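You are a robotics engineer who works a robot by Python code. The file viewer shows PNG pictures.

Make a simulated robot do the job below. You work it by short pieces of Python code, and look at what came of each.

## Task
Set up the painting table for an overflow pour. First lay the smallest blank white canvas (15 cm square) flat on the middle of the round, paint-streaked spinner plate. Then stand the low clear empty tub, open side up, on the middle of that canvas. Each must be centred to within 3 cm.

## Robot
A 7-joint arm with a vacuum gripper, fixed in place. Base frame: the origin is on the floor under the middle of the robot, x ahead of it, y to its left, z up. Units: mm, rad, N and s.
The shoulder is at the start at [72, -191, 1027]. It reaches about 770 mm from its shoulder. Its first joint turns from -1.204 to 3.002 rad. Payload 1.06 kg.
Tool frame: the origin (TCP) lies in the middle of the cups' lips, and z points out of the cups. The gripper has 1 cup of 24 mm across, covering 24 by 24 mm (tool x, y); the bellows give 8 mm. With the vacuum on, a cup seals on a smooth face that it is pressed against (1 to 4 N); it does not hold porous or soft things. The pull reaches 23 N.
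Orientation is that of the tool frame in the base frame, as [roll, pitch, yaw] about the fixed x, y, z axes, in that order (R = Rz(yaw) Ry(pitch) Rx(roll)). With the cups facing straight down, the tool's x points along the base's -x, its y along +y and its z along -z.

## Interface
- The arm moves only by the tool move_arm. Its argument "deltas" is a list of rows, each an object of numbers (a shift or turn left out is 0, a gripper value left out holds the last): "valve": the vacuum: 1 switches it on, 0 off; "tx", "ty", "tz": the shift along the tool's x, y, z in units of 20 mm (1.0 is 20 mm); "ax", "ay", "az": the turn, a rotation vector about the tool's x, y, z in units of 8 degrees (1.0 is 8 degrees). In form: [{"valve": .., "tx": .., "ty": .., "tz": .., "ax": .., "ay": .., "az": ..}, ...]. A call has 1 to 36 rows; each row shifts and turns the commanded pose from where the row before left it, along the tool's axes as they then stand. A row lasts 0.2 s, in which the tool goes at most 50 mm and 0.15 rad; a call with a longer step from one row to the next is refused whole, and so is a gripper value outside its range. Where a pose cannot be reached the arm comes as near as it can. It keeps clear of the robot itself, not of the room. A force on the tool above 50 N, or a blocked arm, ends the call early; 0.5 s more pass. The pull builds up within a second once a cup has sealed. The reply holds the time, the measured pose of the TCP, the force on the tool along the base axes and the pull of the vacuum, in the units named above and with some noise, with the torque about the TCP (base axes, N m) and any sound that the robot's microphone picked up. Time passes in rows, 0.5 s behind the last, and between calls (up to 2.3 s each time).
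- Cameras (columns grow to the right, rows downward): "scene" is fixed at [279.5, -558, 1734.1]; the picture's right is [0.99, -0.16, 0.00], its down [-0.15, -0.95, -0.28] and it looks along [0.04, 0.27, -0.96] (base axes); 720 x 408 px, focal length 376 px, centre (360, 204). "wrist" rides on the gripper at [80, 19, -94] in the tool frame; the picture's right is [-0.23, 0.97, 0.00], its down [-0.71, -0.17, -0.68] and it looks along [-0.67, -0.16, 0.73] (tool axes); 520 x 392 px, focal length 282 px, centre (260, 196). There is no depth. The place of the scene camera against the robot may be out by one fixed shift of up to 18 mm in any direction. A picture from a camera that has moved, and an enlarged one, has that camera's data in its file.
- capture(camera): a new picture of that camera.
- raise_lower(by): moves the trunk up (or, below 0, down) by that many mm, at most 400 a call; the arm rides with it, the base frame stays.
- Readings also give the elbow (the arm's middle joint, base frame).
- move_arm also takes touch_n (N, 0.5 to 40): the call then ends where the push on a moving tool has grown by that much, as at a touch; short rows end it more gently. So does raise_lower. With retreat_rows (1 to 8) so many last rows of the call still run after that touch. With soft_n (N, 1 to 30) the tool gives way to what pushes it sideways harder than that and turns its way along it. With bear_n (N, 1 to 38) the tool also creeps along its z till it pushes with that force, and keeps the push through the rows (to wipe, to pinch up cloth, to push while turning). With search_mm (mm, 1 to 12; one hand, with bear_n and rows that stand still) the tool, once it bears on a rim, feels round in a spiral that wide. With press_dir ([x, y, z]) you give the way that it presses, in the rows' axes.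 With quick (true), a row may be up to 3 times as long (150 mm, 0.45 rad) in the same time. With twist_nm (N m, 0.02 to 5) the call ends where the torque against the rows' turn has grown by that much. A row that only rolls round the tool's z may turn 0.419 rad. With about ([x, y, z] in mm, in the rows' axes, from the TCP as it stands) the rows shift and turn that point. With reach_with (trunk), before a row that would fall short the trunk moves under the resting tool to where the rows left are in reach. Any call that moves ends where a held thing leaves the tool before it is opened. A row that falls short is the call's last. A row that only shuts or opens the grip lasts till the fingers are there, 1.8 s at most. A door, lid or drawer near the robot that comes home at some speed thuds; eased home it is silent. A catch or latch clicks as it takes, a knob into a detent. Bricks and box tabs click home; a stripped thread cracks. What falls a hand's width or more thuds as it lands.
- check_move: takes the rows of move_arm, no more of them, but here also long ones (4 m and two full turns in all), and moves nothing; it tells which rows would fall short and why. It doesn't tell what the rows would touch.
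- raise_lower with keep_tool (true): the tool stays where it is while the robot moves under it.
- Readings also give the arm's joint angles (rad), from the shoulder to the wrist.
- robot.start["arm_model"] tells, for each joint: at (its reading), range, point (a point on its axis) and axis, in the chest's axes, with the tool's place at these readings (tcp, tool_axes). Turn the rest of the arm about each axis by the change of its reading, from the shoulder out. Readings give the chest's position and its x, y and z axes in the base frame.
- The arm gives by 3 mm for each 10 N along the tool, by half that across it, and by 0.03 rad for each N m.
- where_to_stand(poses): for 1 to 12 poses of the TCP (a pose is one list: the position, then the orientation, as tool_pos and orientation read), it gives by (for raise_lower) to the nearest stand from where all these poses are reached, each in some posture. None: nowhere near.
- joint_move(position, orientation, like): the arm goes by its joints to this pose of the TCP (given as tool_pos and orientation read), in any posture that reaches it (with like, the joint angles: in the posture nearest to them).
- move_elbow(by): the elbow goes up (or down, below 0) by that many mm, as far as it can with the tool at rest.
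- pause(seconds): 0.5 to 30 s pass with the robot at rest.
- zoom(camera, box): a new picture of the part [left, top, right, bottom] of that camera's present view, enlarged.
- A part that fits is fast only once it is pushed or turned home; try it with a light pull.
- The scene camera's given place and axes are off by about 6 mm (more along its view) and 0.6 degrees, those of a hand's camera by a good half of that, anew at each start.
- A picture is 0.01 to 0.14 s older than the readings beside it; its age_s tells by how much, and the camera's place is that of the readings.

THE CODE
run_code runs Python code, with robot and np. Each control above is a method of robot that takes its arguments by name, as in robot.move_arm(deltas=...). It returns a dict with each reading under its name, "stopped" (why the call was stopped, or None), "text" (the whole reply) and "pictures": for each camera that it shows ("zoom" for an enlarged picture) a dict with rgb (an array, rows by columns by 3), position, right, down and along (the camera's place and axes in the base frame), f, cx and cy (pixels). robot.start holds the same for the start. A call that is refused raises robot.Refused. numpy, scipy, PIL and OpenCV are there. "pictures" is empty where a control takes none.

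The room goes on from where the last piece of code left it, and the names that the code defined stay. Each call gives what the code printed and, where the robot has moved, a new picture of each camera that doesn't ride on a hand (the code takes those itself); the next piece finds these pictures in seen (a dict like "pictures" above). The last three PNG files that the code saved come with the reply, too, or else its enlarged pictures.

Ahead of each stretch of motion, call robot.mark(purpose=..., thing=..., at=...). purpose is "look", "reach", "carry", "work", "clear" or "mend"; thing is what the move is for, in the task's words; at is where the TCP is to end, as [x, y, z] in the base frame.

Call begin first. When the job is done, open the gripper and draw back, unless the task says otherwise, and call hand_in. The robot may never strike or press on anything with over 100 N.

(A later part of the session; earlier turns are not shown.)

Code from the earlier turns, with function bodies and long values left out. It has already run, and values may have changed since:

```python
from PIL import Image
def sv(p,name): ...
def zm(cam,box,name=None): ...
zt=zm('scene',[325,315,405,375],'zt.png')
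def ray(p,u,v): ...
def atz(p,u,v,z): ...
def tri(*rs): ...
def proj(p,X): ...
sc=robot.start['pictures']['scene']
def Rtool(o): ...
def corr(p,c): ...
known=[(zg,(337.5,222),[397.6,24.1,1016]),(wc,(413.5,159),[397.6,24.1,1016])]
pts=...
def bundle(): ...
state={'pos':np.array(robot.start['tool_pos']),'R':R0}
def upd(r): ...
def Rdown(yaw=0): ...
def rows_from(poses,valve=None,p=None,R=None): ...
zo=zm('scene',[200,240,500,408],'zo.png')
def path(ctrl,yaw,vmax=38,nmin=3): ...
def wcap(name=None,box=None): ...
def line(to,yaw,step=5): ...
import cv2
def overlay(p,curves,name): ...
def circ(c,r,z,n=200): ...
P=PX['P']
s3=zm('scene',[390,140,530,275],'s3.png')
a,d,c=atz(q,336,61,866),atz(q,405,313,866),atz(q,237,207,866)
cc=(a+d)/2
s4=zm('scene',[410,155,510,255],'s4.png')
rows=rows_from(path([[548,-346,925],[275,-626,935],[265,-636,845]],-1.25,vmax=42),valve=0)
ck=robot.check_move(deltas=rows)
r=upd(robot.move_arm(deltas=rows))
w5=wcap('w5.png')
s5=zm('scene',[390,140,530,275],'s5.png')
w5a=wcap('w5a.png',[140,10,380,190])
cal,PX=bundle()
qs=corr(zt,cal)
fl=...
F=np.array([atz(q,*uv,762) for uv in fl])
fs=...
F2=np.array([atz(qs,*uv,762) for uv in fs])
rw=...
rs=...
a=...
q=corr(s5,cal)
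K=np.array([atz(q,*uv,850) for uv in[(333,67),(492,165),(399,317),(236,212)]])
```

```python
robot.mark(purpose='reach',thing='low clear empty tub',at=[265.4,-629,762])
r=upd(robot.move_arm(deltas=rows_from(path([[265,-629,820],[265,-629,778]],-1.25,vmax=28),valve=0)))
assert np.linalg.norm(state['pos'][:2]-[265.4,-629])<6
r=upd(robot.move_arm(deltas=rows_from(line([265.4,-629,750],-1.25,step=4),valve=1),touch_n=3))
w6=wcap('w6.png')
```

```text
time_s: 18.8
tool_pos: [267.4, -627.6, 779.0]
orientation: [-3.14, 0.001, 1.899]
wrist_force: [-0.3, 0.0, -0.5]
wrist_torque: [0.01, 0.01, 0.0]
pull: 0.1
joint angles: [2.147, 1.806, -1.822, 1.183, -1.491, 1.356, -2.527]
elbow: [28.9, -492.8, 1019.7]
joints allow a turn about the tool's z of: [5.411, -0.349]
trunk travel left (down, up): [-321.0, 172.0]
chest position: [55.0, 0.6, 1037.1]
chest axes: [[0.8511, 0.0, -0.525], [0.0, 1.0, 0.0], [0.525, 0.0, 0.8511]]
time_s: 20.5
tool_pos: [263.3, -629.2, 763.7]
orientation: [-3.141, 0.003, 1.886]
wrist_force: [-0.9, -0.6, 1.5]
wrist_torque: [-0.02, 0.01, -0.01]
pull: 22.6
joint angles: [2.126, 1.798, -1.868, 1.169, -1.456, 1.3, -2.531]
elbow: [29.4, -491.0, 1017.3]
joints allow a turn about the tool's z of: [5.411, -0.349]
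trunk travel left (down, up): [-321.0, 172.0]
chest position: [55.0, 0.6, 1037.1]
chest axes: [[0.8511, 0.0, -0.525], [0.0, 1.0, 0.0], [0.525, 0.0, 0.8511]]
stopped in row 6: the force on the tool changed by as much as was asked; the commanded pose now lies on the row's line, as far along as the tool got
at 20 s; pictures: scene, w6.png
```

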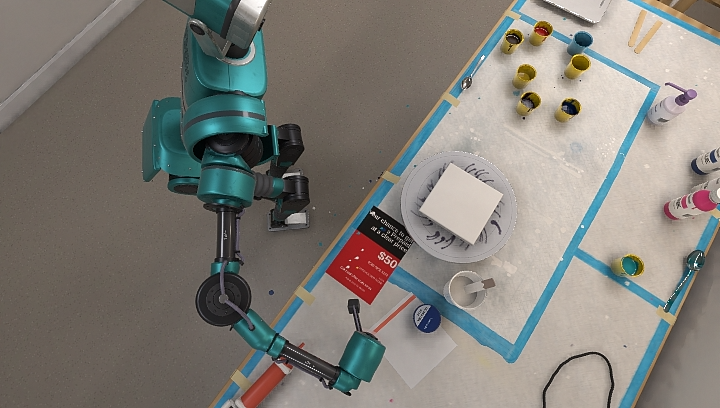

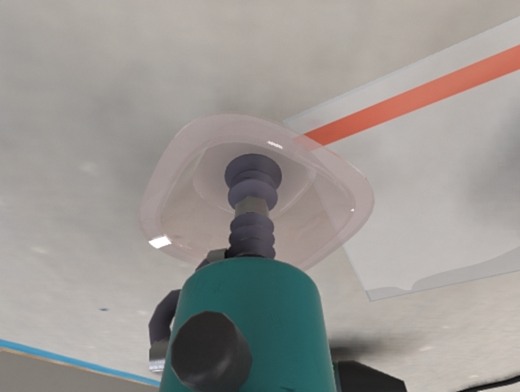

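```python
robot.mark(purpose='carry',thing='low clear empty tub',at=[549.5,-341.5,853])
pp=path([[263.3,-629.2,830],[275,-617,925],[545,-346,935],[549.5,-341.5,870]],-1.25,vmax=40)
print(np.array([p for p,_ in pp]).round())
rows=rows_from(pp,valve=1)
ck=robot.check_move(deltas=rows);print(ck['text'])
assert 'every row' in ck['text']
r=upd(robot.move_arm(deltas=rows))
w7=wcap('w7.png')
s7=zm('scene',[410,155,510,255],'s7.png')
```

```text
[[ 263. -629.  767.]
 [ 263. -629.  778.]
 [ 264. -629.  794.]
 [ 264. -628.  816.]
 [ 266. -627.  842.]
 [ 269. -624.  873.]
 [ 281. -611.  900.]
 [ 305. -587.  913.]
 [ 331. -561.  921.]
 [ 358. -534.  926.]
 [ 386. -506.  929.]
 [ 413. -478.  930.]
 [ 440. -451.  930.]
 [ 465. -426.  929.]
 [ 489. -402.  925.]
 [ 510. -381.  918.]
 [ 527. -364.  909.]
 [ 540. -351.  897.]
 [ 547. -344.  883.]
 [ 549. -342.  874.]
 [ 550. -342.  870.]]
every row is in reach
time_s: 24.9
tool_pos: [549.0, -341.9, 871.1]
orientation: [3.139, -0.006, 1.886]
wrist_force: [0.3, 0.0, 0.4]
wrist_torque: [0.01, 0.0, -0.01]
pull: 22.9
joint angles: [2.089, 0.911, -1.396, 1.058, -1.658, 1.688, -1.747]
elbow: [278.2, -413.2, 1024.6]
joints allow a turn about the tool's z of: [4.712, -1.222]
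trunk travel left (down, up): [-321.0, 172.0]
chest position: [54.7, -1.6, 1036.4]
chest axes: [[0.8507, 0.0, -0.5256], [0.0, 1.0, 0.0], [0.5256, 0.0, 0.8507]]
s7.png (408, 720, 3) {'position': array([ 279.5, -558. , 1734.1]), 'right': array([ 0.987, -0.158,  0.   ]), 'down': array([-0.152, -0.949, -0.276]), 'along': array([ 0.044,  0.273, -0.961]), 'f': 1534.6, 'cx': -48.0, 'cy': 199.9, 'age_s': 0.021}
at 25 s; pictures: scene, w7.png, s7.png
```

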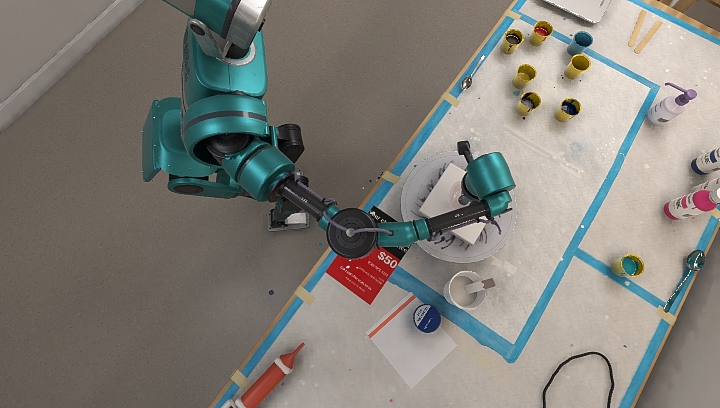

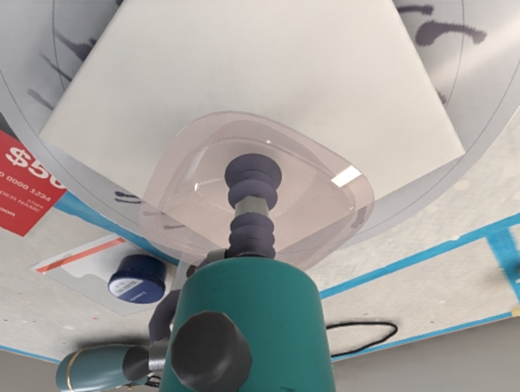

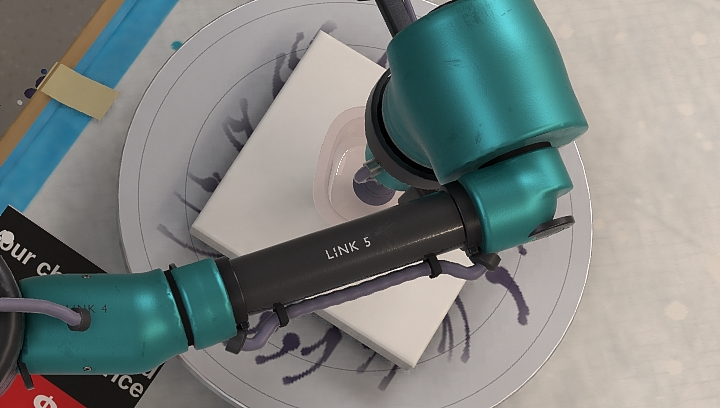

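```python
q=corr(w7,cal);a,b=atz(q,40,137,850),atz(q,465,154,850);print(a,b,(a+b)/2)
r=upd(robot.move_arm(deltas=rows_from(line([549,-341.5,842],-1.25,step=4),valve=1),touch_n=2.5))
w8=wcap('w8.png')
```

```text
[ 446.293 -343.107  850.   ] [ 654.821 -336.233  850.   ] [ 550.557 -339.67   850.   ]
time_s: 26.8
tool_pos: [550.1, -342.6, 853.9]
orientation: [3.141, 0.003, 1.894]
wrist_force: [-0.7, -0.7, 0.0]
wrist_torque: [0.03, 0.0, -0.01]
pull: 23.0
joint angles: [2.056, 0.908, -1.401, 1.059, -1.669, 1.651, -1.752]
elbow: [280.1, -412.4, 1017.0]
joints allow a turn about the tool's z of: [4.712, -1.222]
trunk travel left (down, up): [-320.0, 172.0]
chest position: [54.6, -1.6, 1036.4]
chest axes: [[0.8508, 0.0, -0.5255], [0.0, 1.0, 0.0], [0.5255, 0.0, 0.8508]]
stopped in row 7: the force on the tool changed by as much as was asked; the commanded pose now lies on the row's line, as far along as the tool got
at 27 s; pictures: scene, w8.png
```

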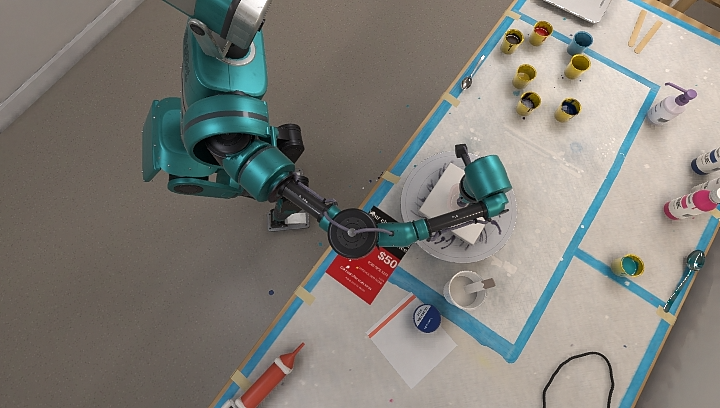

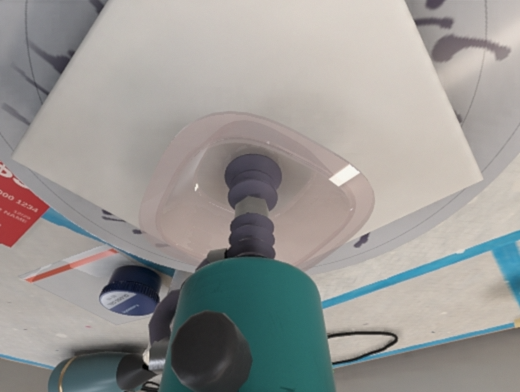

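```python
robot.mark(purpose='clear',thing='low clear empty tub',at=[480,-210,985])
x,y,_=state['pos']
rows=[{'valve':0}]*4+rows_from(path([[x,y,920],[x,y,975],[480,-210,985]],-1.25,vmax=36),valve=0)
ck=robot.check_move(deltas=rows);print(ck['text'])
assert 'every row' in ck['text']
r=upd(robot.move_arm(deltas=rows))
s9=zm('scene',[390,140,530,275],'s9.png')
w9=wcap('w9.png')
```

```text
every row is in reach
time_s: 30.7
tool_pos: [478.4, -210.4, 984.5]
orientation: [-3.139, 0.004, 1.897]
wrist_force: [1.2, 0.2, -0.6]
wrist_torque: [0.03, -0.01, -0.01]
pull: 0.0
joint angles: [2.25, 0.819, -1.286, 1.464, -1.524, 1.955, -1.229]
elbow: [294.0, -392.1, 1063.0]
joints allow a turn about the tool's z of: [4.189, -1.745]
trunk travel left (down, up): [-320.0, 172.0]
chest position: [54.6, -1.6, 1036.4]
chest axes: [[0.8508, 0.0, -0.5255], [0.0, 1.0, 0.0], [0.5255, 0.0, 0.8508]]
s9.png (408, 720, 3) {'position': array([ 279.5, -558. , 1734.1]), 'right': array([ 0.987, -0.158,  0.   ]), 'down': array([-0.152, -0.949, -0.276]), 'along': array([ 0.044,  0.273, -0.961]), 'f': 1136.7, 'cx': 57.8, 'cy': 193.4, 'age_s': 0.046}
at 31 s; pictures: scene, s9.png, w9.png
```

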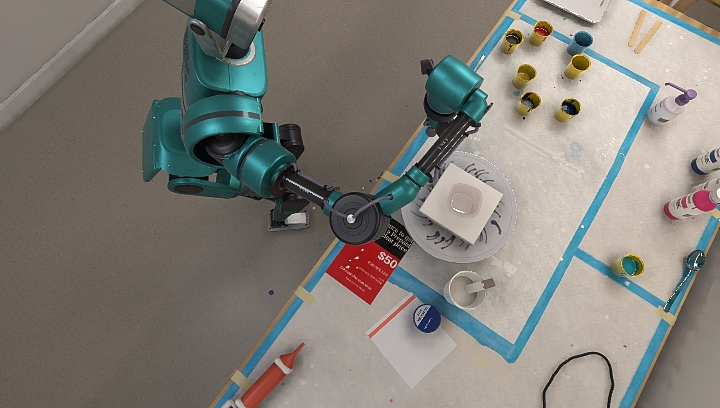

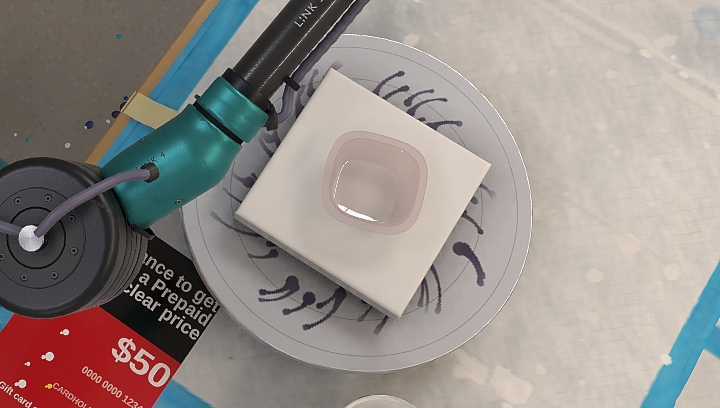

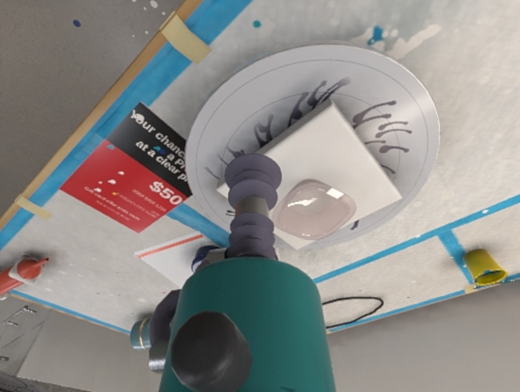

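```python
q=corr(s9,cal)
K=np.array([atz(q,*uv,850) for uv in[(333,67),(492,165),(399,317),(236,212)]]).mean(0)
T=atz(q,375,182.5,876);Pc=atz(q,355,196,821)
print('canvas-plate',np.linalg.norm((K-Pc)[:2]),'tub-canvas',np.linalg.norm((T-K)[:2]))
now=robot.capture(camera='scene')['pictures']['scene']['rgb'].astype(float)
Image.fromarray(np.clip(np.abs(now-sc['rgb'].astype(float))*3,0,255).astype('uint8')).save('diff.png')
```

```text
canvas-plate 1.8160970089474577 tub-canvas 3.076859936682394
at 31 s; pictures: diff.png
```

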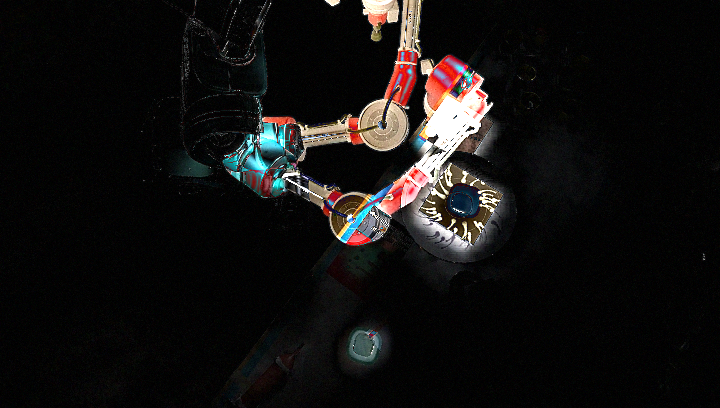

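Request:
hand_in()

```text
Handed in.
```

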